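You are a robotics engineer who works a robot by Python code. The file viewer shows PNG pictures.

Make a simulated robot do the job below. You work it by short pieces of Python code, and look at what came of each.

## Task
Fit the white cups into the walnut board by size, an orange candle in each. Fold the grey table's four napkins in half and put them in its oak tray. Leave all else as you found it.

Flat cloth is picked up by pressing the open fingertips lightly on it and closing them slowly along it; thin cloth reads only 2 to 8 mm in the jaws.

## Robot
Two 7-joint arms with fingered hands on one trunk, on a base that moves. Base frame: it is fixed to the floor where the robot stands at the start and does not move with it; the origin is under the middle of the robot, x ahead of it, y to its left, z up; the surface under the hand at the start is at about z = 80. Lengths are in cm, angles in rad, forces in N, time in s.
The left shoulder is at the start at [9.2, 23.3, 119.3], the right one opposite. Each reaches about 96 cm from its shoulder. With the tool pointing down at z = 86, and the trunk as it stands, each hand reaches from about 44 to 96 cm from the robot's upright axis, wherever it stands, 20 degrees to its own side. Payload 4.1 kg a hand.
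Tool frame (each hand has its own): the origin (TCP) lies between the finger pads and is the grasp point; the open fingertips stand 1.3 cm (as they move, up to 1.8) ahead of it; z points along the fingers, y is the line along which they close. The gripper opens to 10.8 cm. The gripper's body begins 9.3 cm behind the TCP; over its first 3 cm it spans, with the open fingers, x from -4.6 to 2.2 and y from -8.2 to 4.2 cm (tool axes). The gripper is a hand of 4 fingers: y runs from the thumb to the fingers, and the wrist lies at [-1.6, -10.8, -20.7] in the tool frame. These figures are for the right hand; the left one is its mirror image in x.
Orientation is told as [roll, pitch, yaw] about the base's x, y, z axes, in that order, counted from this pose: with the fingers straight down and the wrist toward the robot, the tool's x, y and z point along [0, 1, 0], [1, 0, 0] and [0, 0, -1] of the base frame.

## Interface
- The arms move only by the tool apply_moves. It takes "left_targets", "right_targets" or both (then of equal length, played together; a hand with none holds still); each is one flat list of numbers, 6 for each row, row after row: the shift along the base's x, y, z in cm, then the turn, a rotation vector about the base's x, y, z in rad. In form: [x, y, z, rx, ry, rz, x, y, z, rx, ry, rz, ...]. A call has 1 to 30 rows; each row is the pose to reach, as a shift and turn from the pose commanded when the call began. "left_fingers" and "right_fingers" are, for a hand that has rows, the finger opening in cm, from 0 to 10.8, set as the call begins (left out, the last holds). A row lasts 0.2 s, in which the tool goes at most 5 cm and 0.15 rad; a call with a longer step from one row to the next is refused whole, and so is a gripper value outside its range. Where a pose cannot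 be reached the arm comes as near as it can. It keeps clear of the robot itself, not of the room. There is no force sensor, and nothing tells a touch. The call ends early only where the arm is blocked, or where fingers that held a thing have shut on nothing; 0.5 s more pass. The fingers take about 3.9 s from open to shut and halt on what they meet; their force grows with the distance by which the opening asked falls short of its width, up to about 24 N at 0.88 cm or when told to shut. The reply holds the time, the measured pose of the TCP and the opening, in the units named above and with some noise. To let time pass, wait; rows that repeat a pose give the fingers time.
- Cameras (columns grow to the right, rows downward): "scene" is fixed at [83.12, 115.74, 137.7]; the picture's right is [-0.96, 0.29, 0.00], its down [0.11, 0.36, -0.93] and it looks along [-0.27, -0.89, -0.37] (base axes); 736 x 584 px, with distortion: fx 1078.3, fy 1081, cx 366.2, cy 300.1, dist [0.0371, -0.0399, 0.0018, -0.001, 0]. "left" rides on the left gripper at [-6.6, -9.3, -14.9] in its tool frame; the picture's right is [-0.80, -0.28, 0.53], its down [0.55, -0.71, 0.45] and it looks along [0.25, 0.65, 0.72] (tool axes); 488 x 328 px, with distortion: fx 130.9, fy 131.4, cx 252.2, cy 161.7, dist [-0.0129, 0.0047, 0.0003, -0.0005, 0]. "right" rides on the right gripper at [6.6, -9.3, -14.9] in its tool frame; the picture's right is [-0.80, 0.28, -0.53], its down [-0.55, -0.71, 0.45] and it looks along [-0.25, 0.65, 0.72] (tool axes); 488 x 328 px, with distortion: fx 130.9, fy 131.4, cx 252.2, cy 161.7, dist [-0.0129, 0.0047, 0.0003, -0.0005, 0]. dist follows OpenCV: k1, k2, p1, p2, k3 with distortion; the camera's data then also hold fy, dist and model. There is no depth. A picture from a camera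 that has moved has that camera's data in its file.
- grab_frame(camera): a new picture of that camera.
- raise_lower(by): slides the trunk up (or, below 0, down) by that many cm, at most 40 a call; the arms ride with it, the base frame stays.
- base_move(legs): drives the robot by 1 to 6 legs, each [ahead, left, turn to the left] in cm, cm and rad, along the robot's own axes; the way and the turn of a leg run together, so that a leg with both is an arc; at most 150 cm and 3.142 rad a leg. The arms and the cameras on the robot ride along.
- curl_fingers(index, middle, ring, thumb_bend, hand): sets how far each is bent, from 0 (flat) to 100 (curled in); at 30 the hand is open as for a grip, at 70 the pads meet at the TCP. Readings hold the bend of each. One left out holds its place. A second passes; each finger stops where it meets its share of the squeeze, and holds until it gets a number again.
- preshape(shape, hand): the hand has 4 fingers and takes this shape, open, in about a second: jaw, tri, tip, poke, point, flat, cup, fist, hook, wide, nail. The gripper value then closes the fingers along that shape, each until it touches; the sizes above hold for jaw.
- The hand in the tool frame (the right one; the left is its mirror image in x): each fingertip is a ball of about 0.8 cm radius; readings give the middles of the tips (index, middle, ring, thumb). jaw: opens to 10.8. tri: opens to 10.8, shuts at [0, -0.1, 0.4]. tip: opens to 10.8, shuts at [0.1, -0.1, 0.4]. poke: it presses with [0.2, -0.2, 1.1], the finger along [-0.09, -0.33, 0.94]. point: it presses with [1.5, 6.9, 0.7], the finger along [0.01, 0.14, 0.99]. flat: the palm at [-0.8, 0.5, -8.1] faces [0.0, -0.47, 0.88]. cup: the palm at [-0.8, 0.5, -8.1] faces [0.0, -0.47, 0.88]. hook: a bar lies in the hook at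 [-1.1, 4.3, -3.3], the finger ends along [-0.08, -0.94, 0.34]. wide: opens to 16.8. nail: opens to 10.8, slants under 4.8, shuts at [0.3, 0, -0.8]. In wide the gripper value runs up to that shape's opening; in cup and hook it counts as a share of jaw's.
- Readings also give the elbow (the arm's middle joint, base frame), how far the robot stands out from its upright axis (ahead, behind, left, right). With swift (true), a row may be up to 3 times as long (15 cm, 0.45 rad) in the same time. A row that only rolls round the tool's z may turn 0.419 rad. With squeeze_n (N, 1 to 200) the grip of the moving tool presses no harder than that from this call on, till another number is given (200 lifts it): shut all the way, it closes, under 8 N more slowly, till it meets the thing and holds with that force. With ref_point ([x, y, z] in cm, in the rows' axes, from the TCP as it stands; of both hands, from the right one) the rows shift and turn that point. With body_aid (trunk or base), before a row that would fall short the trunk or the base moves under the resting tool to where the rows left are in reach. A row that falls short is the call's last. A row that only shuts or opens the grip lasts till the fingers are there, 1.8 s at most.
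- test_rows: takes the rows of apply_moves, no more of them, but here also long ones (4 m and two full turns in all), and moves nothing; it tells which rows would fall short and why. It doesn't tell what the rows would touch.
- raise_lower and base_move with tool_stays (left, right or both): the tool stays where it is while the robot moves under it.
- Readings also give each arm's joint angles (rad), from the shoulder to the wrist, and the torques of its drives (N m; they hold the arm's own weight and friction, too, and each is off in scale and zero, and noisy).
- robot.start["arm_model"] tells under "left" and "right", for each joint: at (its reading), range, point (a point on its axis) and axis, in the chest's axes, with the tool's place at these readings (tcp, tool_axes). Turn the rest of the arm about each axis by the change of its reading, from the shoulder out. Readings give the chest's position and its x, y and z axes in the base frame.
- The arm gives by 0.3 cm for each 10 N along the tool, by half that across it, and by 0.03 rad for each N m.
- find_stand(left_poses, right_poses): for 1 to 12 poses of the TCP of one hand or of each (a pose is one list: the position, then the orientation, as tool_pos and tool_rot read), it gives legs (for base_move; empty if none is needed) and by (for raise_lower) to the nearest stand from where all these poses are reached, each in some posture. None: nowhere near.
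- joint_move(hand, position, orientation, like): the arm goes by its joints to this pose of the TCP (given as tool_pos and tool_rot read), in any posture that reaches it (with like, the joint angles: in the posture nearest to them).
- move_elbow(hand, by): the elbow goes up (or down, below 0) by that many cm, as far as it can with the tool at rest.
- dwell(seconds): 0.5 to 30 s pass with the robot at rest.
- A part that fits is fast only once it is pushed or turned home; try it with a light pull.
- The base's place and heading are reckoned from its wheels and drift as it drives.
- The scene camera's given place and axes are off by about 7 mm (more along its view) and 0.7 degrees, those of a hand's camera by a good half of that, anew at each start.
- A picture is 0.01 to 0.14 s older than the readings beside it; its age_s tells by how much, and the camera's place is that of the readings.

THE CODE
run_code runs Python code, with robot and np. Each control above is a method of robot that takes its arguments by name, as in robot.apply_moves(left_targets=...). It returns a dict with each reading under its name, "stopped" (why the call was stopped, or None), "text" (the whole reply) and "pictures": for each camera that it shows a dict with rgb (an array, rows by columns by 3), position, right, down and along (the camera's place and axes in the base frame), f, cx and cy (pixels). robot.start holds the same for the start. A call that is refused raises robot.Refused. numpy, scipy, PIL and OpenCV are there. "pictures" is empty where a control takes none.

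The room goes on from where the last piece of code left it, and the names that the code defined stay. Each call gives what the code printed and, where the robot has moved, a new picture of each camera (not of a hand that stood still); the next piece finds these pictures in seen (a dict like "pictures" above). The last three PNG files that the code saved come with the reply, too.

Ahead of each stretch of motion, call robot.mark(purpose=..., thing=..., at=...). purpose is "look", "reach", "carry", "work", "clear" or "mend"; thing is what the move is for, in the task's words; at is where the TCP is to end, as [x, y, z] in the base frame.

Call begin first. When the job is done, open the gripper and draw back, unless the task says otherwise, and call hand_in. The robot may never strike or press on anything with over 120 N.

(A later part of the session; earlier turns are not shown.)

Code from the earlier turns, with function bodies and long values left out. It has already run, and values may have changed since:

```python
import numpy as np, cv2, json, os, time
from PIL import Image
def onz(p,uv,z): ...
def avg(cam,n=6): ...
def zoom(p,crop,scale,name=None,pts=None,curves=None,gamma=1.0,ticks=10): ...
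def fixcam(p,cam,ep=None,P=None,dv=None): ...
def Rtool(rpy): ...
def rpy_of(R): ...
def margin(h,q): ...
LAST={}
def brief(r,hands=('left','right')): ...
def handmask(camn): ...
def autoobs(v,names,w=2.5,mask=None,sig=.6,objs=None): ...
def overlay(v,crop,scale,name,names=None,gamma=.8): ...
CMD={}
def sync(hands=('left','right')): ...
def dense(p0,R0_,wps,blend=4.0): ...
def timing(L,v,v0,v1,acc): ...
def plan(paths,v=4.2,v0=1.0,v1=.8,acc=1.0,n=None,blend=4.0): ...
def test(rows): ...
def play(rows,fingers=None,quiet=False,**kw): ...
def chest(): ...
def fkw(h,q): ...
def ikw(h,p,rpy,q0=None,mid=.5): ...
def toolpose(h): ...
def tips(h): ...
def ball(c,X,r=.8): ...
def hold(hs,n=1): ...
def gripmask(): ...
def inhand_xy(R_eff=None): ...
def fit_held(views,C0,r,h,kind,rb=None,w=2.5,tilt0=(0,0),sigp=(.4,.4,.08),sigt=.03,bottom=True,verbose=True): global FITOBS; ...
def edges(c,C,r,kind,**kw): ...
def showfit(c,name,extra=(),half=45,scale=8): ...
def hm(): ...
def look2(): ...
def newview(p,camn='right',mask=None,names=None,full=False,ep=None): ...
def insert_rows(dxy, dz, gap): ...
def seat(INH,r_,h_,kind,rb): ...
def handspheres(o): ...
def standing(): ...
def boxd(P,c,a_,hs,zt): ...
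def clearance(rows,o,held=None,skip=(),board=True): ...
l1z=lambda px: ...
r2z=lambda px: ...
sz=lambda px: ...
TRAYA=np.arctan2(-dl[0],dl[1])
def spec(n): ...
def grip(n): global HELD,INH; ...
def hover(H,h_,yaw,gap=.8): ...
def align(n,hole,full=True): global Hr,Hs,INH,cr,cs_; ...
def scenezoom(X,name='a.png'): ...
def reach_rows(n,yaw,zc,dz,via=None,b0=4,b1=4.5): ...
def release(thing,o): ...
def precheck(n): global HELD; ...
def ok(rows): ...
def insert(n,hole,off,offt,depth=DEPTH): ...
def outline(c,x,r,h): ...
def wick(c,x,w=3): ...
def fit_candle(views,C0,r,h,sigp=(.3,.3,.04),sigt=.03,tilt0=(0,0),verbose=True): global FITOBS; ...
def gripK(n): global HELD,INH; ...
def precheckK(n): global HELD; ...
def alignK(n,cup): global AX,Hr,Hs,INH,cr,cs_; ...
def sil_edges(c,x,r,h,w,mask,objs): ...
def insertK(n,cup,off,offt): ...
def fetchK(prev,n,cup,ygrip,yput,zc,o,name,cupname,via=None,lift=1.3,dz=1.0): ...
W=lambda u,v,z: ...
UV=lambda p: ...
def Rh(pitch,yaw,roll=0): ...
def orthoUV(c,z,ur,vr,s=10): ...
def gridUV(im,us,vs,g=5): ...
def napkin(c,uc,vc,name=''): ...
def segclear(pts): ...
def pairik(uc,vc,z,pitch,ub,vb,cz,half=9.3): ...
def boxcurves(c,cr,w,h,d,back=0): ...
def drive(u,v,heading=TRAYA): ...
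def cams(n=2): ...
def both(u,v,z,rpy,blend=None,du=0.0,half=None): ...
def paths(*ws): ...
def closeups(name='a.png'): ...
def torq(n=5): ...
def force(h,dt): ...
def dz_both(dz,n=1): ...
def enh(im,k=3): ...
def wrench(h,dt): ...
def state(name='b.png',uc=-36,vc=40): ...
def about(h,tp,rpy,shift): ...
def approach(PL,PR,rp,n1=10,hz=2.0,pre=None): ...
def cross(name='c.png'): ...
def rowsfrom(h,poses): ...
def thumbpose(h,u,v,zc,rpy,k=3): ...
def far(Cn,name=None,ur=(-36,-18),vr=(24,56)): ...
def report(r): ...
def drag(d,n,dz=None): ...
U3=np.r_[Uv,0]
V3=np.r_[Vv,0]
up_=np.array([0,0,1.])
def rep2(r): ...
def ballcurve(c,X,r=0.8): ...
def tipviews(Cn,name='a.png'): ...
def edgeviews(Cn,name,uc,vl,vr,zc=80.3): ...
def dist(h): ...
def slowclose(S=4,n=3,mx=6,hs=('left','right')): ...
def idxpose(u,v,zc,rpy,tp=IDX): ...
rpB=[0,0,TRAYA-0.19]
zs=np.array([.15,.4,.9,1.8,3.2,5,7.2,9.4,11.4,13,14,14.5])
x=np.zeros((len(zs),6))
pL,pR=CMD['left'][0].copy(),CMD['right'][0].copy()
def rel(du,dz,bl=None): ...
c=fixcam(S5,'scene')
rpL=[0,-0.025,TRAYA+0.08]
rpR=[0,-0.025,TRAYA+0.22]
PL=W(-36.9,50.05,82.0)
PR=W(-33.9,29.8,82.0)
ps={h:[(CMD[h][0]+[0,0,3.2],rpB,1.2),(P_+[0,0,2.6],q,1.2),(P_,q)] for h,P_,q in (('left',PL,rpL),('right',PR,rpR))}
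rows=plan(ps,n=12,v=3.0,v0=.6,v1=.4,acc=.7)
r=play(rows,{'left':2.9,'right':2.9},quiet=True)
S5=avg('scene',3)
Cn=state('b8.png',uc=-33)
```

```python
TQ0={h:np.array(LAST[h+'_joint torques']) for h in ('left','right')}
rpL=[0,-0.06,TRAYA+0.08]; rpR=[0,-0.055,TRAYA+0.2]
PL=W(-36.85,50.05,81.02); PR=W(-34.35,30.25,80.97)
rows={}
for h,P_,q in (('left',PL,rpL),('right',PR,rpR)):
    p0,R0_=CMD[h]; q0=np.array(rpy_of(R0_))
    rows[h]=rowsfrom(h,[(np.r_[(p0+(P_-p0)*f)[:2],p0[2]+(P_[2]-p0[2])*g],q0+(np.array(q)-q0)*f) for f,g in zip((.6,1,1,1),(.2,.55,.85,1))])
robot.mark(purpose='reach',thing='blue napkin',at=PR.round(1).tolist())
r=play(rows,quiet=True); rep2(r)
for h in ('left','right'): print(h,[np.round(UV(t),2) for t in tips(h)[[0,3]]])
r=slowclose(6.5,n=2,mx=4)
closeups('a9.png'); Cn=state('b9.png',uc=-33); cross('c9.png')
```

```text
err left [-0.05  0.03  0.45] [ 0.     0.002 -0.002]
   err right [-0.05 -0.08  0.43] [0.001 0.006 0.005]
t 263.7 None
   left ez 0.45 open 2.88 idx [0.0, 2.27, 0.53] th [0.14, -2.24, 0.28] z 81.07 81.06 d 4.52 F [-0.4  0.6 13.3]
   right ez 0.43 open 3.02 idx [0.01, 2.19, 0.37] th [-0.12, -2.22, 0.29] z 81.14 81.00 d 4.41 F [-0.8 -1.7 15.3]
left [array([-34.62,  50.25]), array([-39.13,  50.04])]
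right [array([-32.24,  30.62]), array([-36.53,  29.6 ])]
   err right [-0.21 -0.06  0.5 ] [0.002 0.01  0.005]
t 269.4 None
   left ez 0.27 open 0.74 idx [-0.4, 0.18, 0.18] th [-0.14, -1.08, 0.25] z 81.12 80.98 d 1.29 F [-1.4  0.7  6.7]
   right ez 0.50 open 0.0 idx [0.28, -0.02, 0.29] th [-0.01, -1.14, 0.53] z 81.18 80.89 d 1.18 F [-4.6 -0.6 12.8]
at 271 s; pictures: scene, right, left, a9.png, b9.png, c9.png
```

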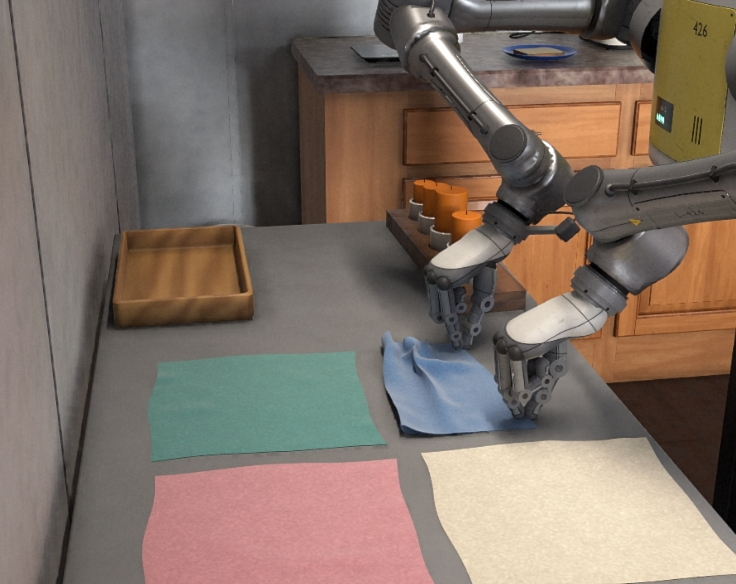

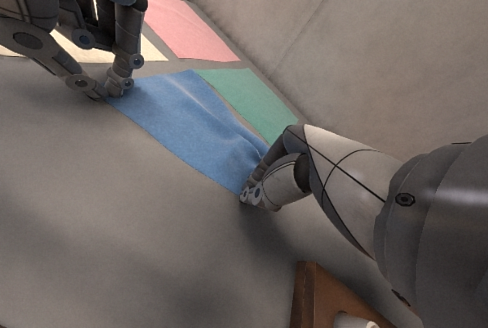

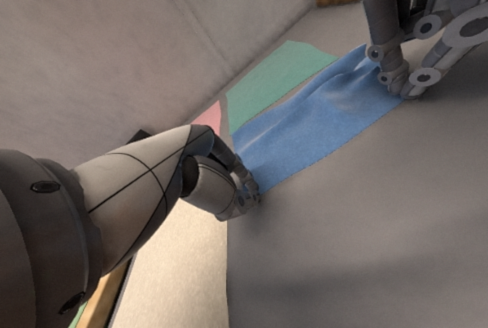

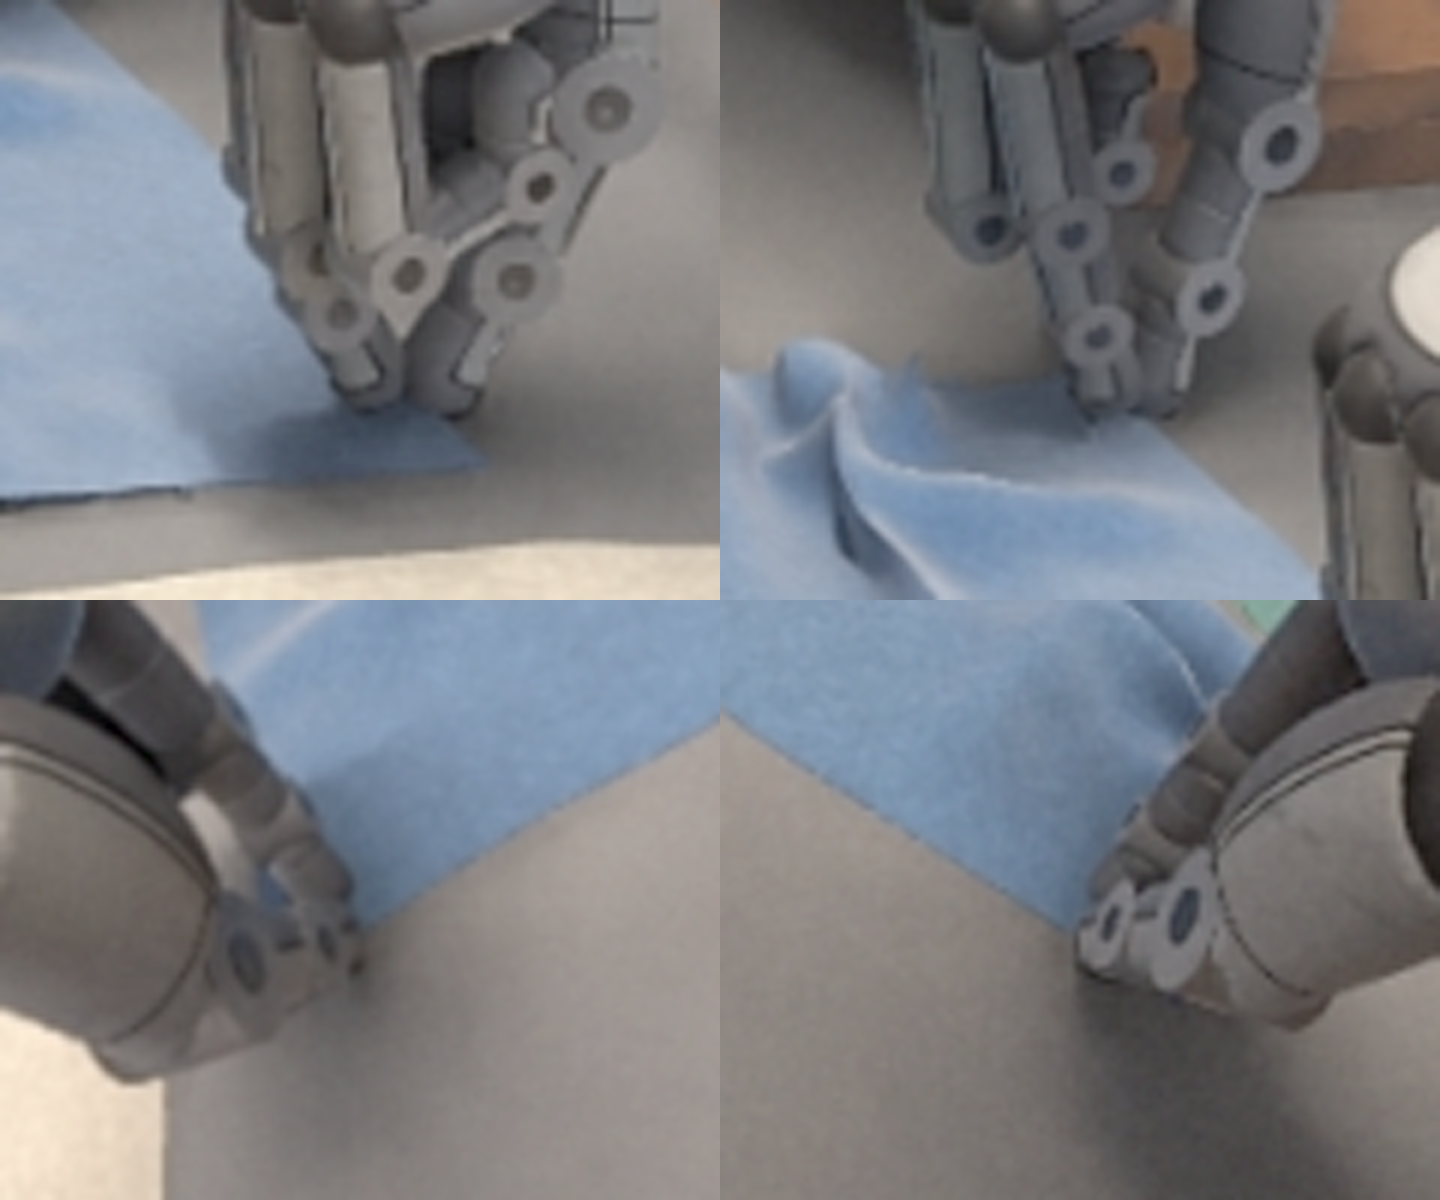

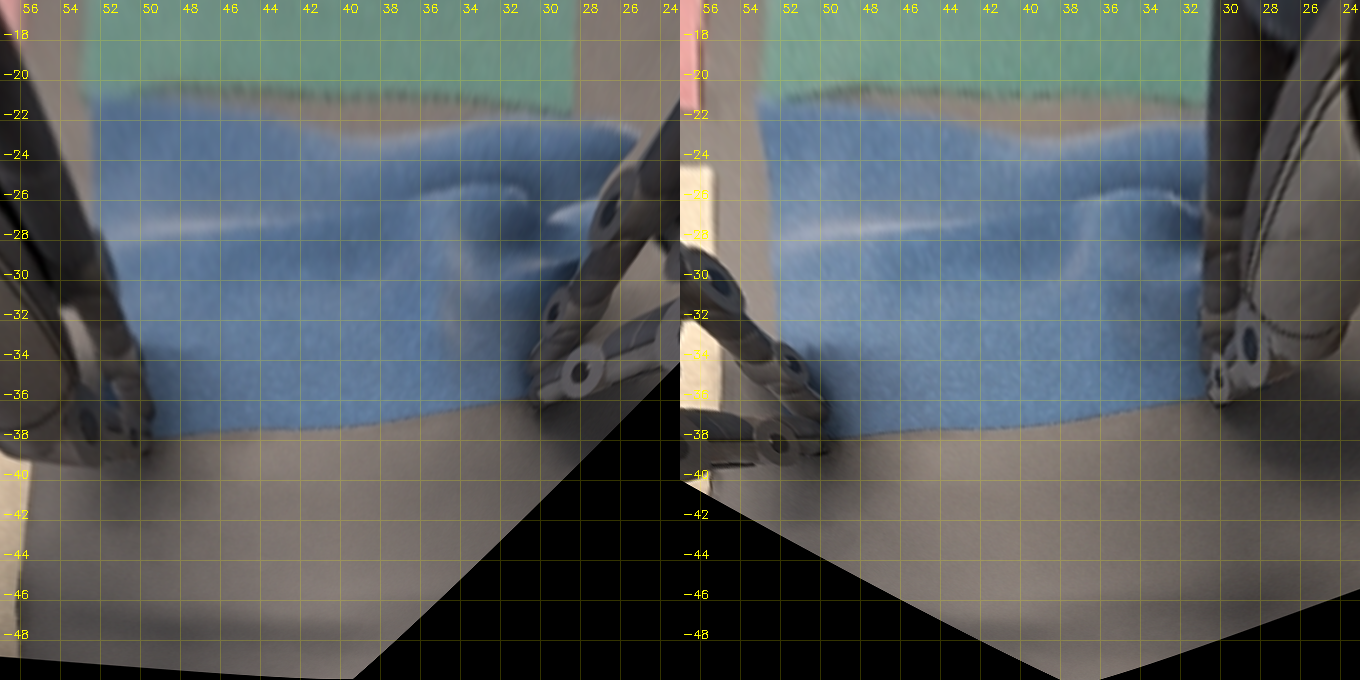

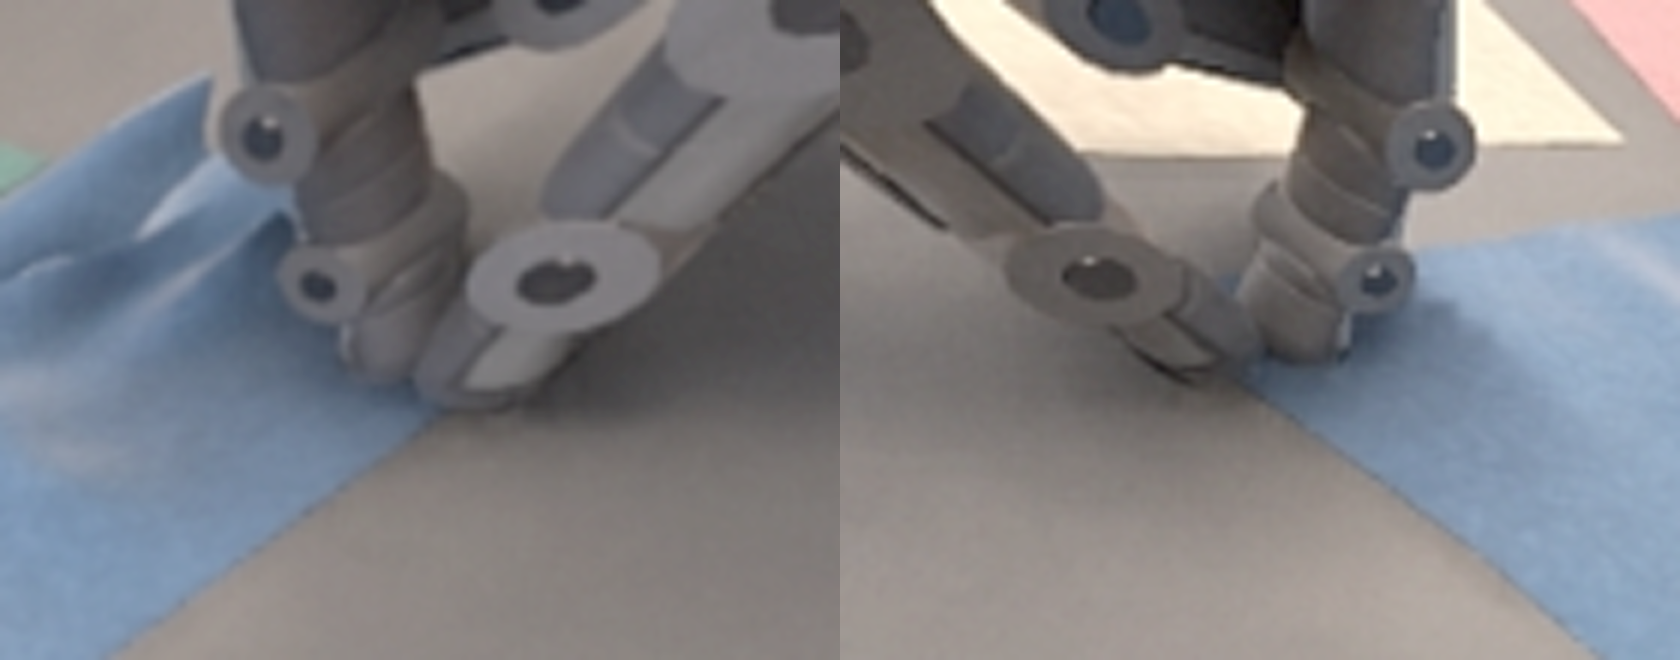

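```python
THB={'left':np.array([0.75,-6.15,0.18]),'right':np.array([-0.75,-6.15,0.18])}
def thp(h,u,v,zc,rpy): return W(u,v,zc)-Rtool(rpy)@THB[h]
for yl,yr in ((-.6,.6),(-.4,.5)):
    rl_=[0,0,TRAYA+yl]; rr_=[0,0,TRAYA+yr]
    ps={'left':[(thp('left',-36,50,83.5,rl_),rl_),(thp('left',-36,50,80.9,rl_),rl_),(thp('left',-39.5,51,80.9,rl_),rl_)],'right':[(thp('right',-33.7,30.3,83.5,rr_),rr_),(thp('right',-33.7,30.3,80.9,rr_),rr_),(thp('right',-42.5,29,80.9,rr_),rr_)]}
    rows=plan(ps); print(len(rows['left'])); ok(rows)
```

```text
10
10 rows: every row is in reach
8
8 rows: every row is in reach
at 273 s; pictures: scene
```

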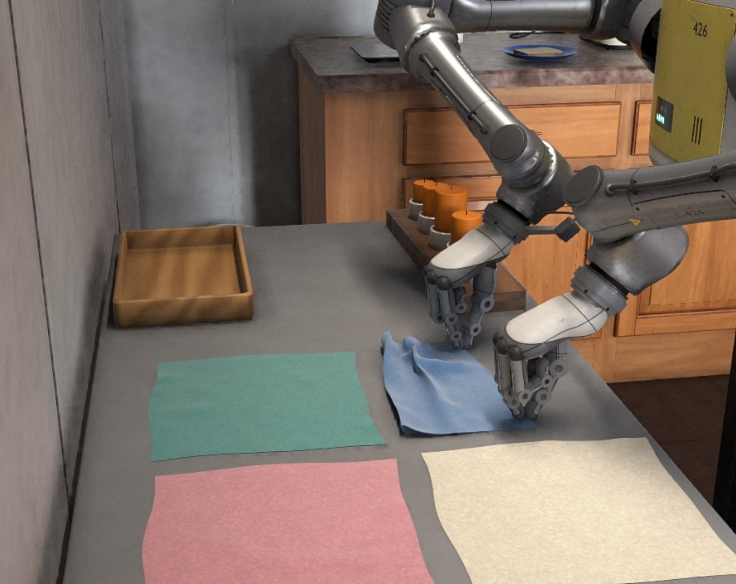

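```python
rlD=[0,-0.02,TRAYA-0.6]; rrD=[0,-0.02,TRAYA+0.75]
ps={'left':[(CMD['left'][0]+[0,0,2.5],rpL,1.0),(thp('left',-37.8,51.5,84.0,rlD),rlD)],'right':[(CMD['right'][0]+[0,0,2.8],rpR,1.0),(thp('right',-34.8,28.9,84.2,rrD),rrD)]}
rows=plan(ps,v=3.8,v0=1.0,v1=.8,acc=1.0); ok(rows); clearance(rows,10.8)
robot.mark(purpose='mend',thing='blue napkin',at=ps['right'][-1][0].round(1).tolist())
r=play(rows,{'left':4.5,'right':4.5},quiet=True)
for h in ('left','right'):
    r=robot.curl_fingers(hand=h,index=84,thumb_bend=27); brief(r,[h]); print(LAST[h+'_fingertips'],[(np.round(UV(t),2),t[2].round(2)) for t in tips(h)[[0,3]]])
S5=avg('scene',3); zoom(S5,(340,280,625,445),5,'a10.png',gamma=.9); Cn=state('b10.png',uc=-33)
```

```text
9 rows: every row is in reach
clear {}
t=278.1 stopped=None base=[-12.77, -12.64, -0.125]
 left pos [38.73, 12.18, 84.31] rot [0.003, -0.023, -0.712] open 4.84 bend [67.0, 93.0, 95.0, 34.0] q [ 1.01  1.6  -1.42  2.1  -1.93  0.45 -2.79]
[[-0.51, 1.55, 0.19], [0.9, -0.37, -5.15], [2.72, -0.84, -6.03], [0.51, -4.87, 0.47]] [(array([-32.1 ,  46.14]), np.float64(84.15)), (array([-36.83,  50.59]), np.float64(83.73))]
t=279.4 stopped=None base=[-12.77, -12.64, -0.125]
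 right pos [39.42, -1.76, 84.52] rot [-0.002, -0.021, 0.639] open 4.95 bend [69.0, 93.0, 95.0, 33.0] q [ 1.75  0.32 -1.75  1.7  -2.2   0.78 -1.76]
[[0.45, 1.22, 0.19], [-0.89, -0.35, -5.11], [-2.64, -0.79, -5.97], [-0.6, -5.07, 0.39]] [(array([-30.22,  34.84]), np.float64(84.35)), (array([-34.08,  29.77]), np.float64(84.02))]
at 279 s; pictures: scene, right, left, a10.png, b10.png
```

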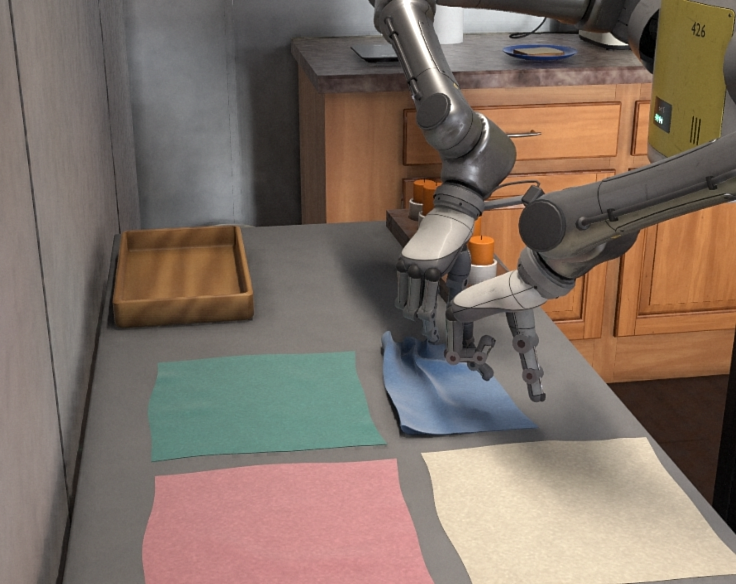

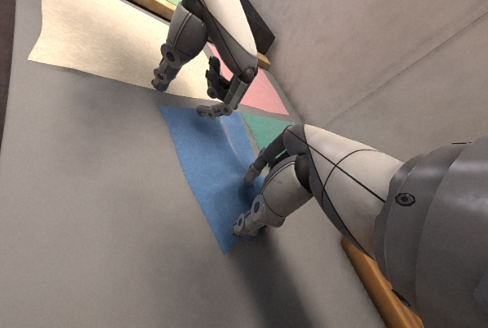

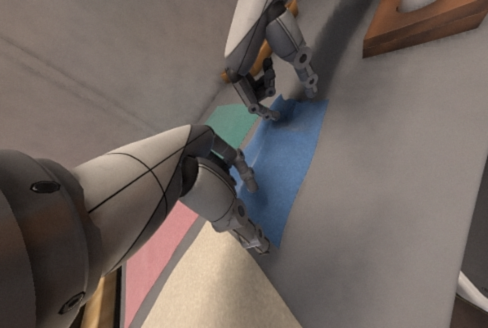

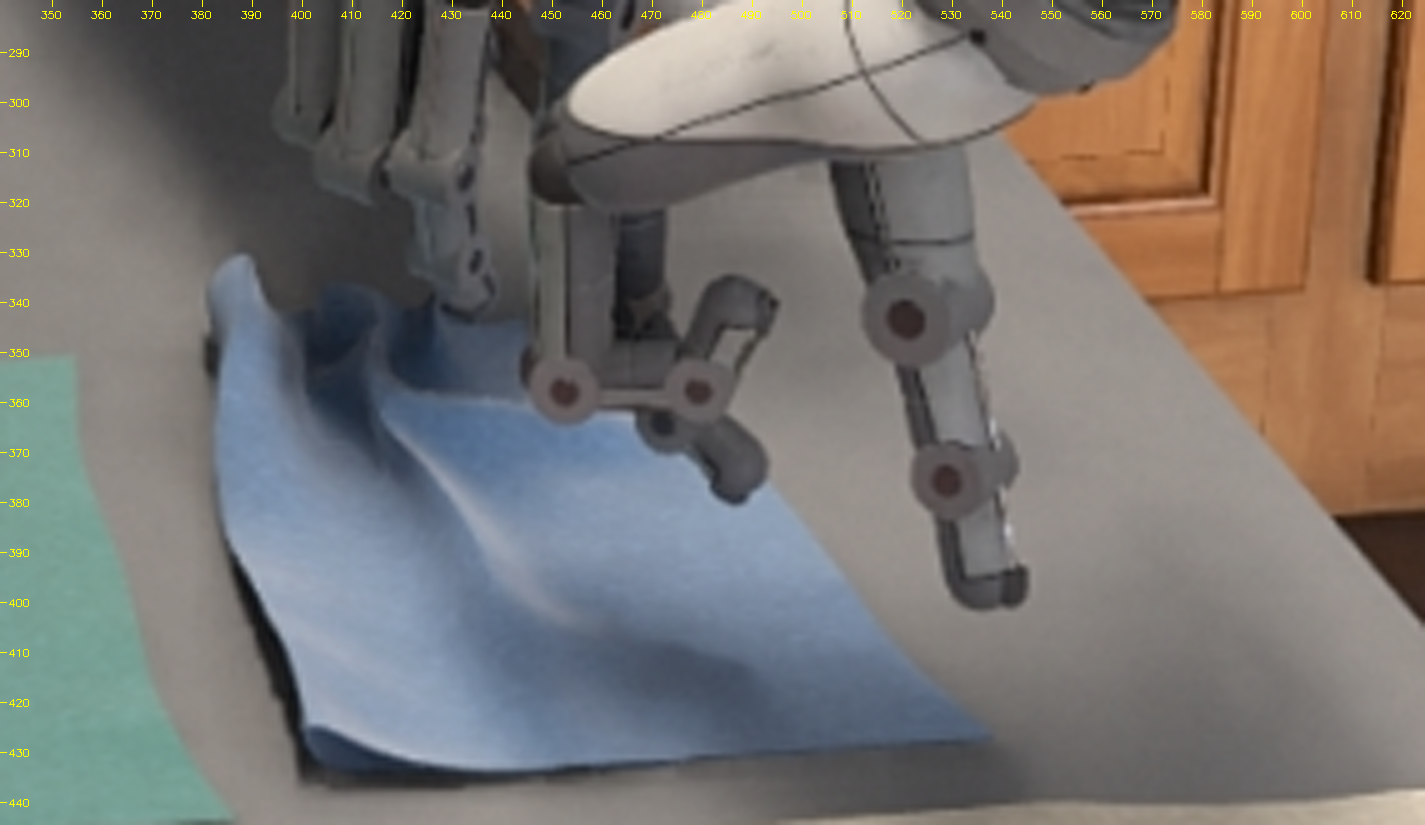

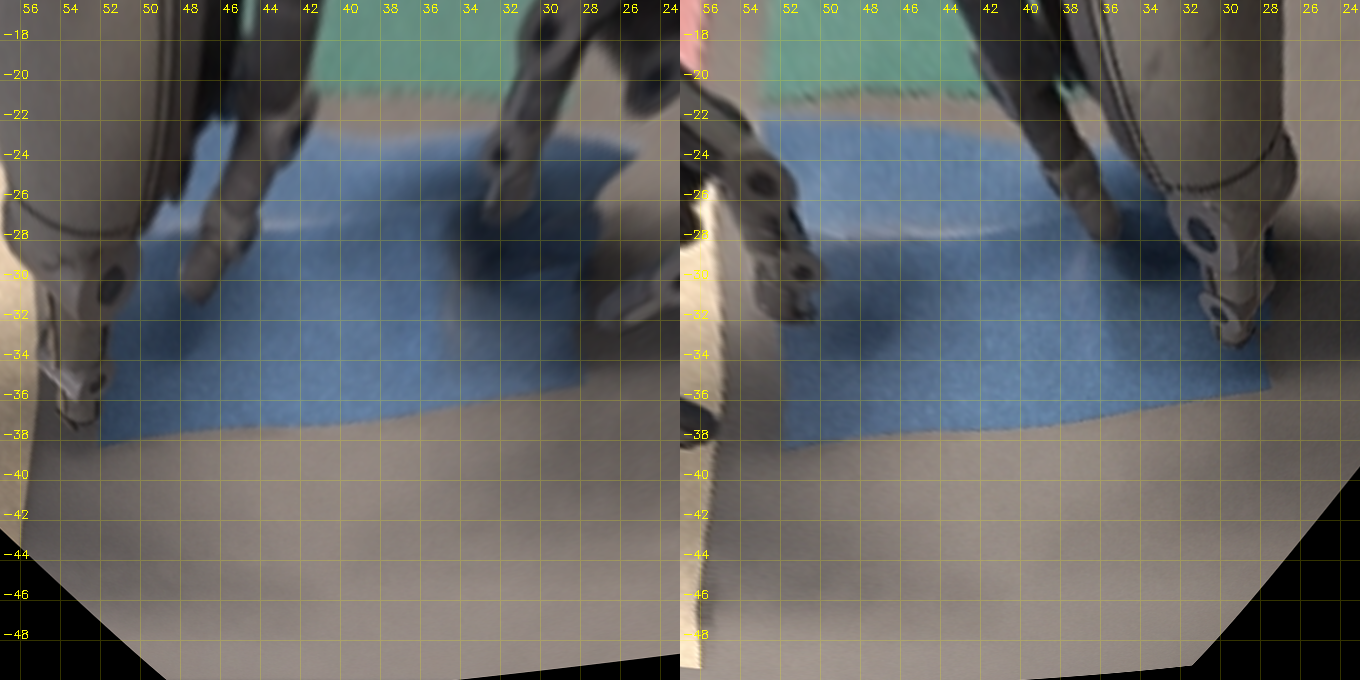

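```python
robot.mark(purpose='mend',thing='blue napkin',at=(CMD['right'][0]-[0,0,1.8]).round(1).tolist())
x=np.zeros((3,6)); x[:,2]=[-.6,-1.3,-1.7]
r=play({'left':x,'right':x.copy()})
for h in ('left','right'): print(LAST[h+'_fingertips'],[(np.round(UV(t),2),t[2].round(2)) for t in tips(h)[[0,3]]])
Cn=cams(3); tipviews(Cn,'a11.png')
ims=[gridUV(*orthoUV(Cn[k],80.3,(u0-5,u0+6),(vc-5,vc+5),45),g=1) for u0,vc in ((-37,51),(-34,29)) for k in Cn]
Image.fromarray((255*(np.concatenate(ims,1)/255.)**.75).astype(np.uint8)).save('e11.png')
```

```text
t=280.5 stopped=None base=[-12.77, -12.64, -0.125]
 left pos [38.71, 12.17, 82.57] rot [0.003, -0.023, -0.712] open 4.0 bend [79.0, 93.0, 95.0, 25.0] q [ 0.98  1.57 -1.42  2.09 -1.99  0.44 -2.75]
 right pos [39.42, -1.77, 82.75] rot [-0.002, -0.021, 0.639] open 4.81 bend [75.0, 93.0, 95.0, 31.0] q [ 1.72  0.3  -1.76  1.69 -2.24  0.78 -1.75]
   err left [ 0.04  0.01 -0.03] [ 0.    -0.004  0.004]
   err right [ 0.01  0.02 -0.05] [-0.001 -0.002  0.005]
[[-0.48, -1.24, -1.41], [0.9, -0.37, -5.15], [2.72, -0.84, -6.03], [0.81, -6.41, 0.1]] [(array([-34.44,  47.74]), np.float64(83.95)), (array([-37.96,  51.69]), np.float64(82.33))]
[[0.56, -0.23, -0.5], [-0.89, -0.35, -5.11], [-2.64, -0.79, -5.97], [-0.78, -6.3, 0.12]] [(array([-31.36,  33.9 ]), np.float64(83.24)), (array([-34.86,  28.78]), np.float64(82.5))]
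at 280 s; pictures: scene, right, left, a11.png, e11.png
```

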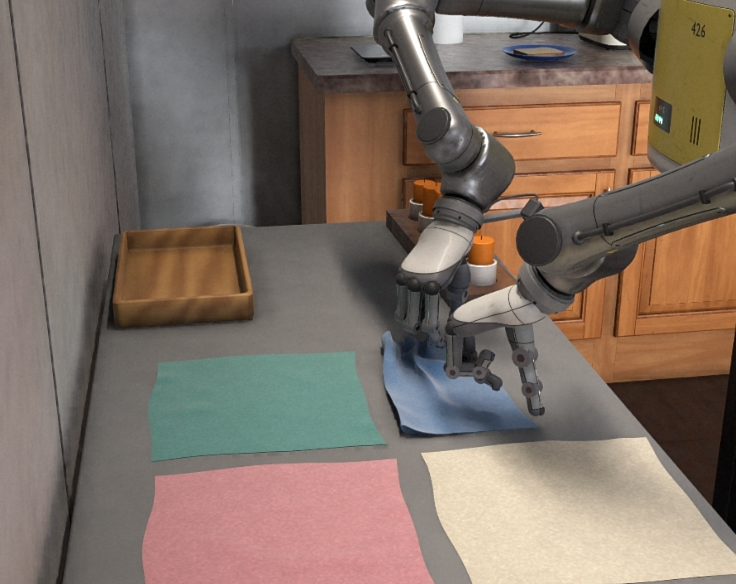

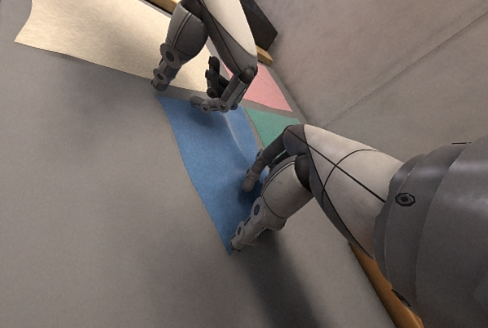

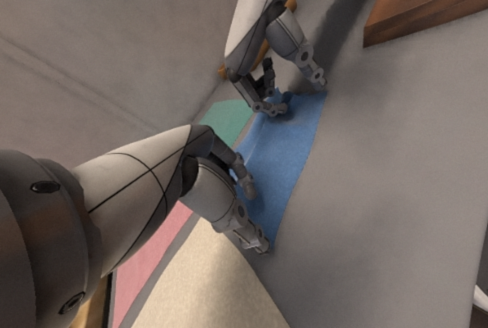

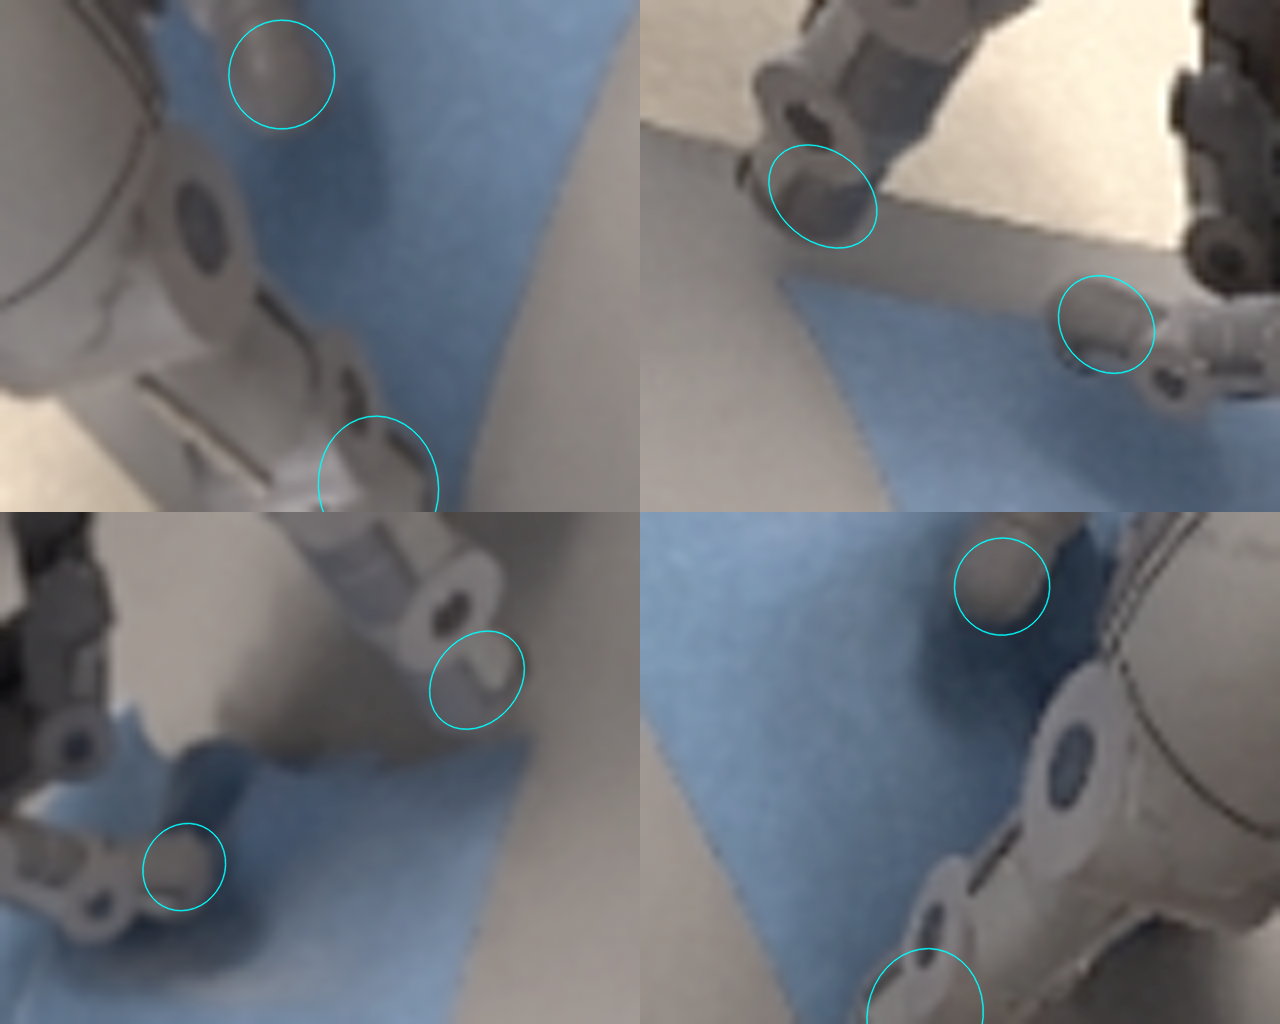

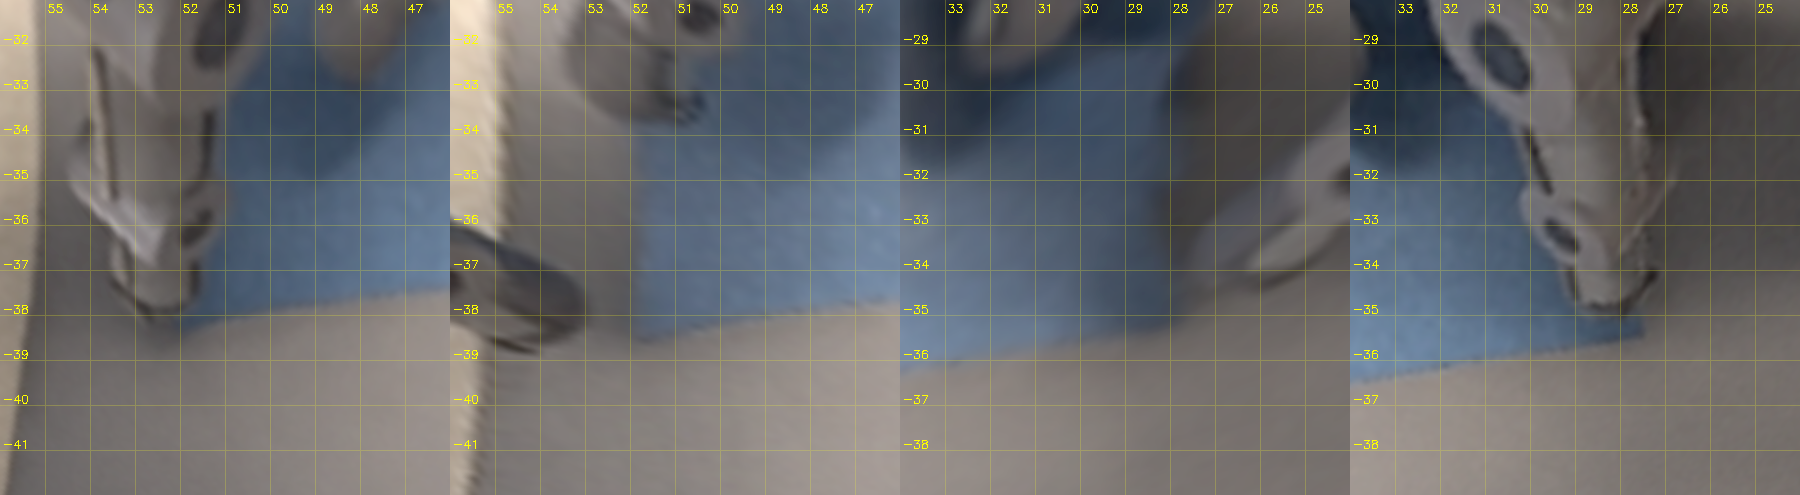

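```python
TQ0={h:np.array(LAST[h+'_joint torques']) for h in ('left','right')}
DG={'left':U3*.764-V3*.645,'right':U3*.626+V3*.78}
TG={'left':W(-37.76,51.47,80.76),'right':W(-34.89,28.35,80.70)}
rows={}
for h in DG:
    d=TG[h]-(CMD[h][0]+CMD[h][1]@np.array(LAST[h+'_fingertips'][3]))
    seq=[np.r_[d[:2]*f,d[2]*g] for f,g in zip((.6,1,1,1),(.3,.65,.9,1))]+[d+DG[h]*x for x in np.linspace(0,2.3,17)[1:]]
    rows[h]=np.c_[np.array(seq),np.zeros((len(seq),3))]
robot.mark(purpose='work',thing='blue napkin',at=(CMD['right'][0]+rows['right'][-1,:3]).round(1).tolist())
r=play(rows,quiet=True); rep2(r)
for h in ('left','right'): print([(np.round(UV(t),2),t[2].round(2)) for t in tips(h)[[0,3]]])
def cornerviews(name,L_,R_,w=6):
    Cn=cams(3)
    ims=[gridUV(*orthoUV(Cn[k],80.3,(u0-w,u0+w),(vc-w,vc+w),38),g=1) for u0,vc in (L_,R_) for k in Cn]
    Image.fromarray((255*(np.concatenate(ims,1)/255.)**.75).astype(np.uint8)).save(name); return Cn
S5=avg('scene',3); zoom(S5,(370,300,590,445),7,'a12.png',gamma=.9); Cn=cornerviews('e12.png',(-35,49),(-32,31)); cross('c12.png')
```

```text
t 285.0 None
   left ez 0.08 open 4.12 idx [-0.35, -1.71, -2.59] th [0.78, -6.45, -0.02] z 83.63 80.98 d 5.51 F [-1.6  1.4  1.2]
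   right ez 0.00 open 4.16 idx [0.38, -1.51, -2.05] th [-0.74, -6.58, 0.01] z 82.97 80.84 d 5.59 F [-0.8 -0.2  1.1]
[(array([-32.86,  46.44]), np.float64(83.63)), (array([-36.11,  50.02]), np.float64(80.98))]
[(array([-30.76,  34.18]), np.float64(82.97)), (array([-33.67,  29.92]), np.float64(80.84))]
at 285 s; pictures: scene, right, left, a12.png, e12.png, c12.png
```

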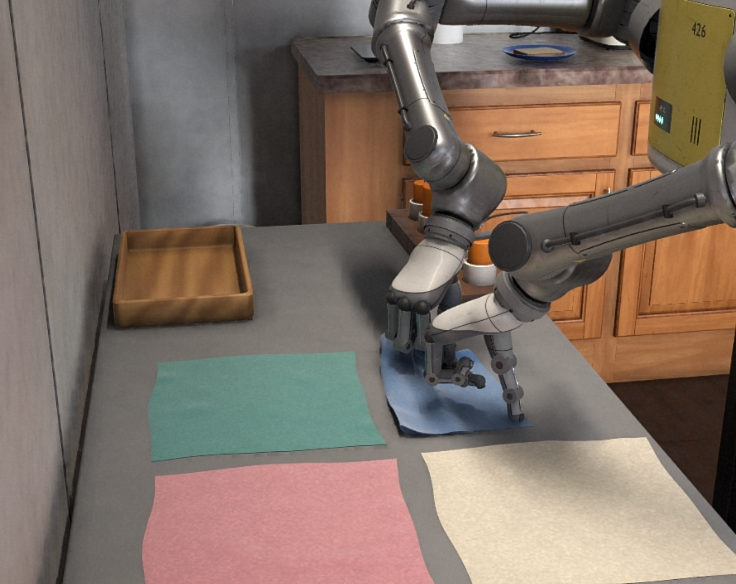

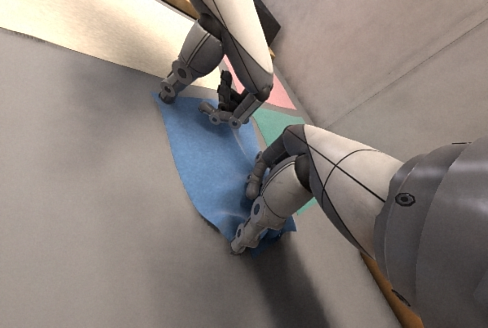

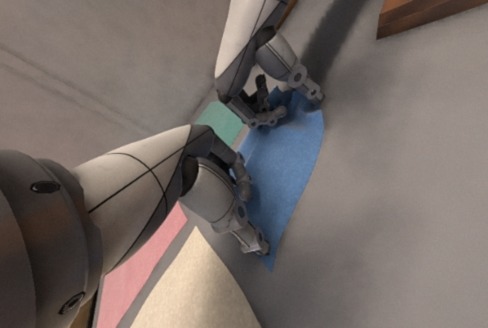

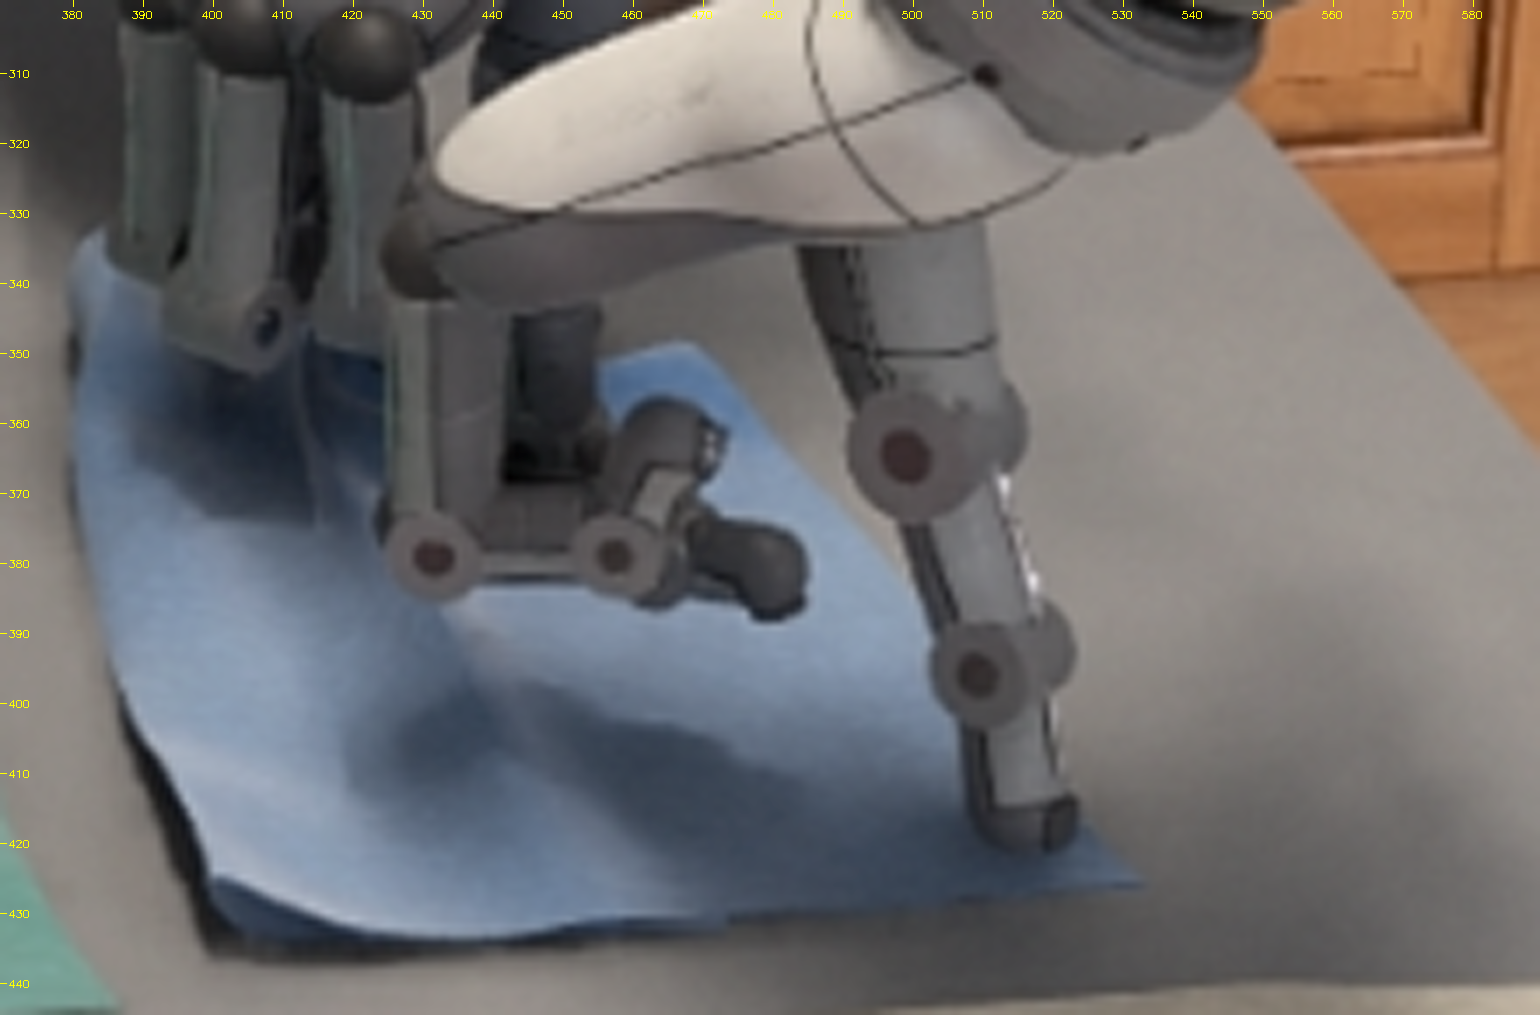

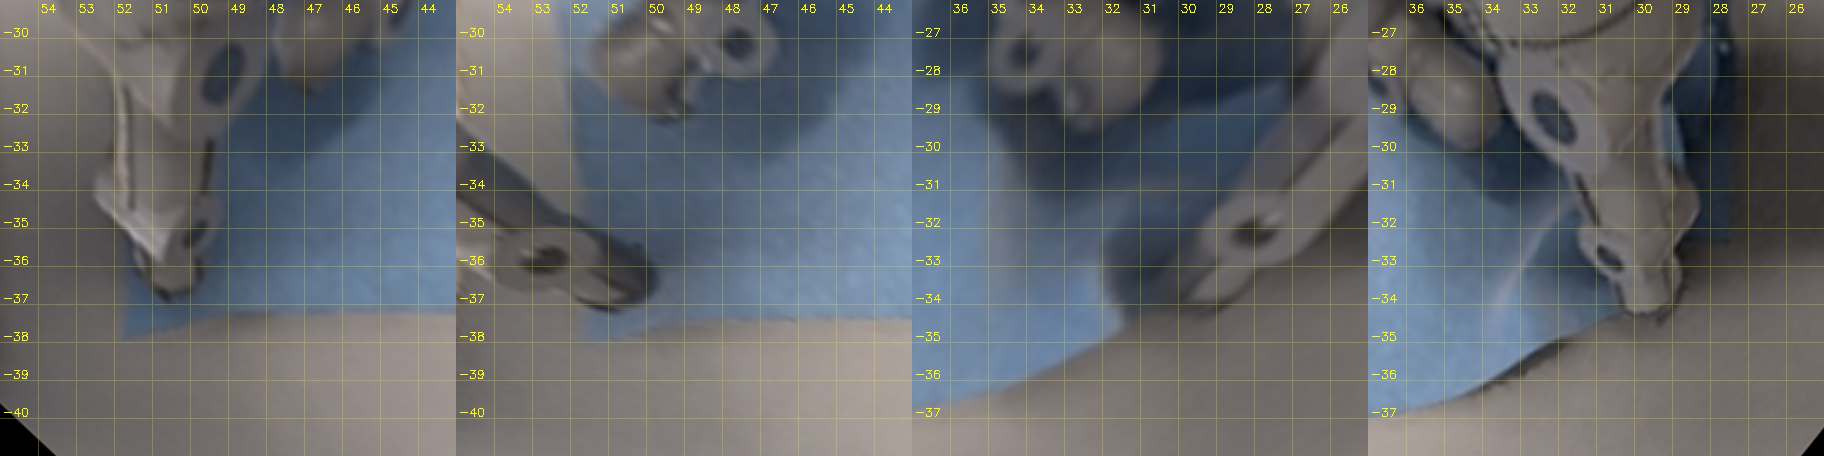

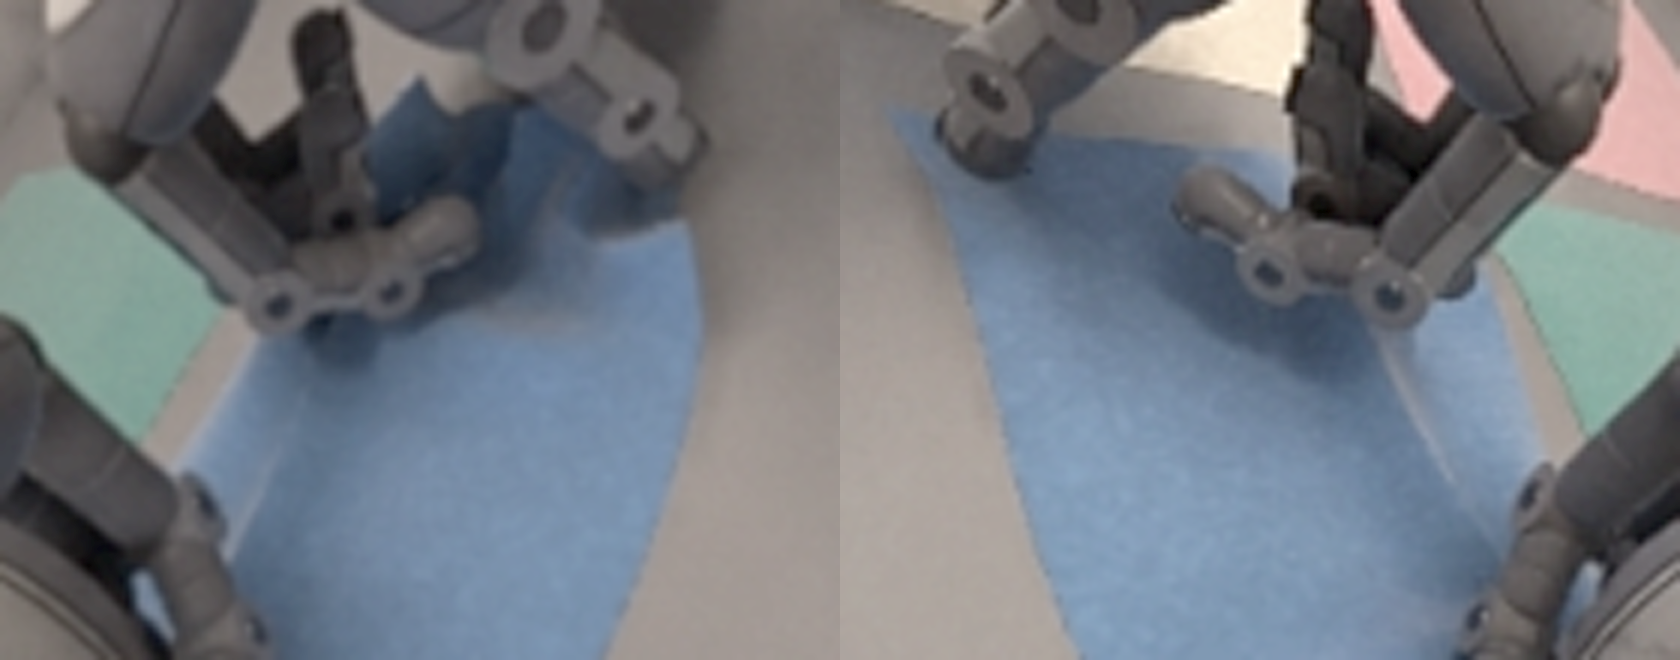

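```python
tL=tips('left')[3]
d=W(-37.42,51.3,0)-np.r_[tL[:2],0]
seq=[d*.05+up_*.7,d*.55+up_*1.0,d+up_*.6,d+up_*.1,d-up_*.17]
seq+=[seq[-1]+DG['left']*x-up_*min(x,.6)*.15 for x in np.linspace(0,2.4,17)[1:]]
L=np.c_[np.array(seq),np.zeros((len(seq),3))]
Rr=np.zeros_like(L); Rr[-8:,2]=-.12; Rr[-6:,:3]+=np.linspace(0,.6,7)[1:,None]*DG['right']
robot.mark(purpose='work',thing='blue napkin',at=(CMD['left'][0]+L[-1,:3]).round(1).tolist())
r=play({'left':L,'right':Rr},quiet=True); rep2(r)
for h in ('left','right'): print([(np.round(UV(t),2),t[2].round(2)) for t in tips(h)[[0,3]]])
S5=avg('scene',3); zoom(S5,(370,300,590,445),7,'a13.png',gamma=.9); Cn=cornerviews('e13.png',(-35,49),(-32,31)); cross('c13.png')
```

```text
t 289.6 None
   left ez 0.16 open 4.28 idx [-0.35, -1.71, -2.59] th [0.76, -6.64, 0.01] z 83.46 80.80 d 5.68 F [-4.2  3.4  2.2]
   right ez 0.07 open 4.31 idx [0.42, -1.69, -2.48] th [-0.75, -6.7, 0.01] z 83.35 80.78 d 5.72 F [-1.8 -2.2  1.9]
[(array([-32.37,  46.21]), np.float64(83.46)), (array([-35.79,  49.89]), np.float64(80.8))]
[(array([-30.66,  34.52]), np.float64(83.35)), (array([-33.49,  30.27]), np.float64(80.78))]
at 290 s; pictures: scene, right, left, a13.png, e13.png, c13.png
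```

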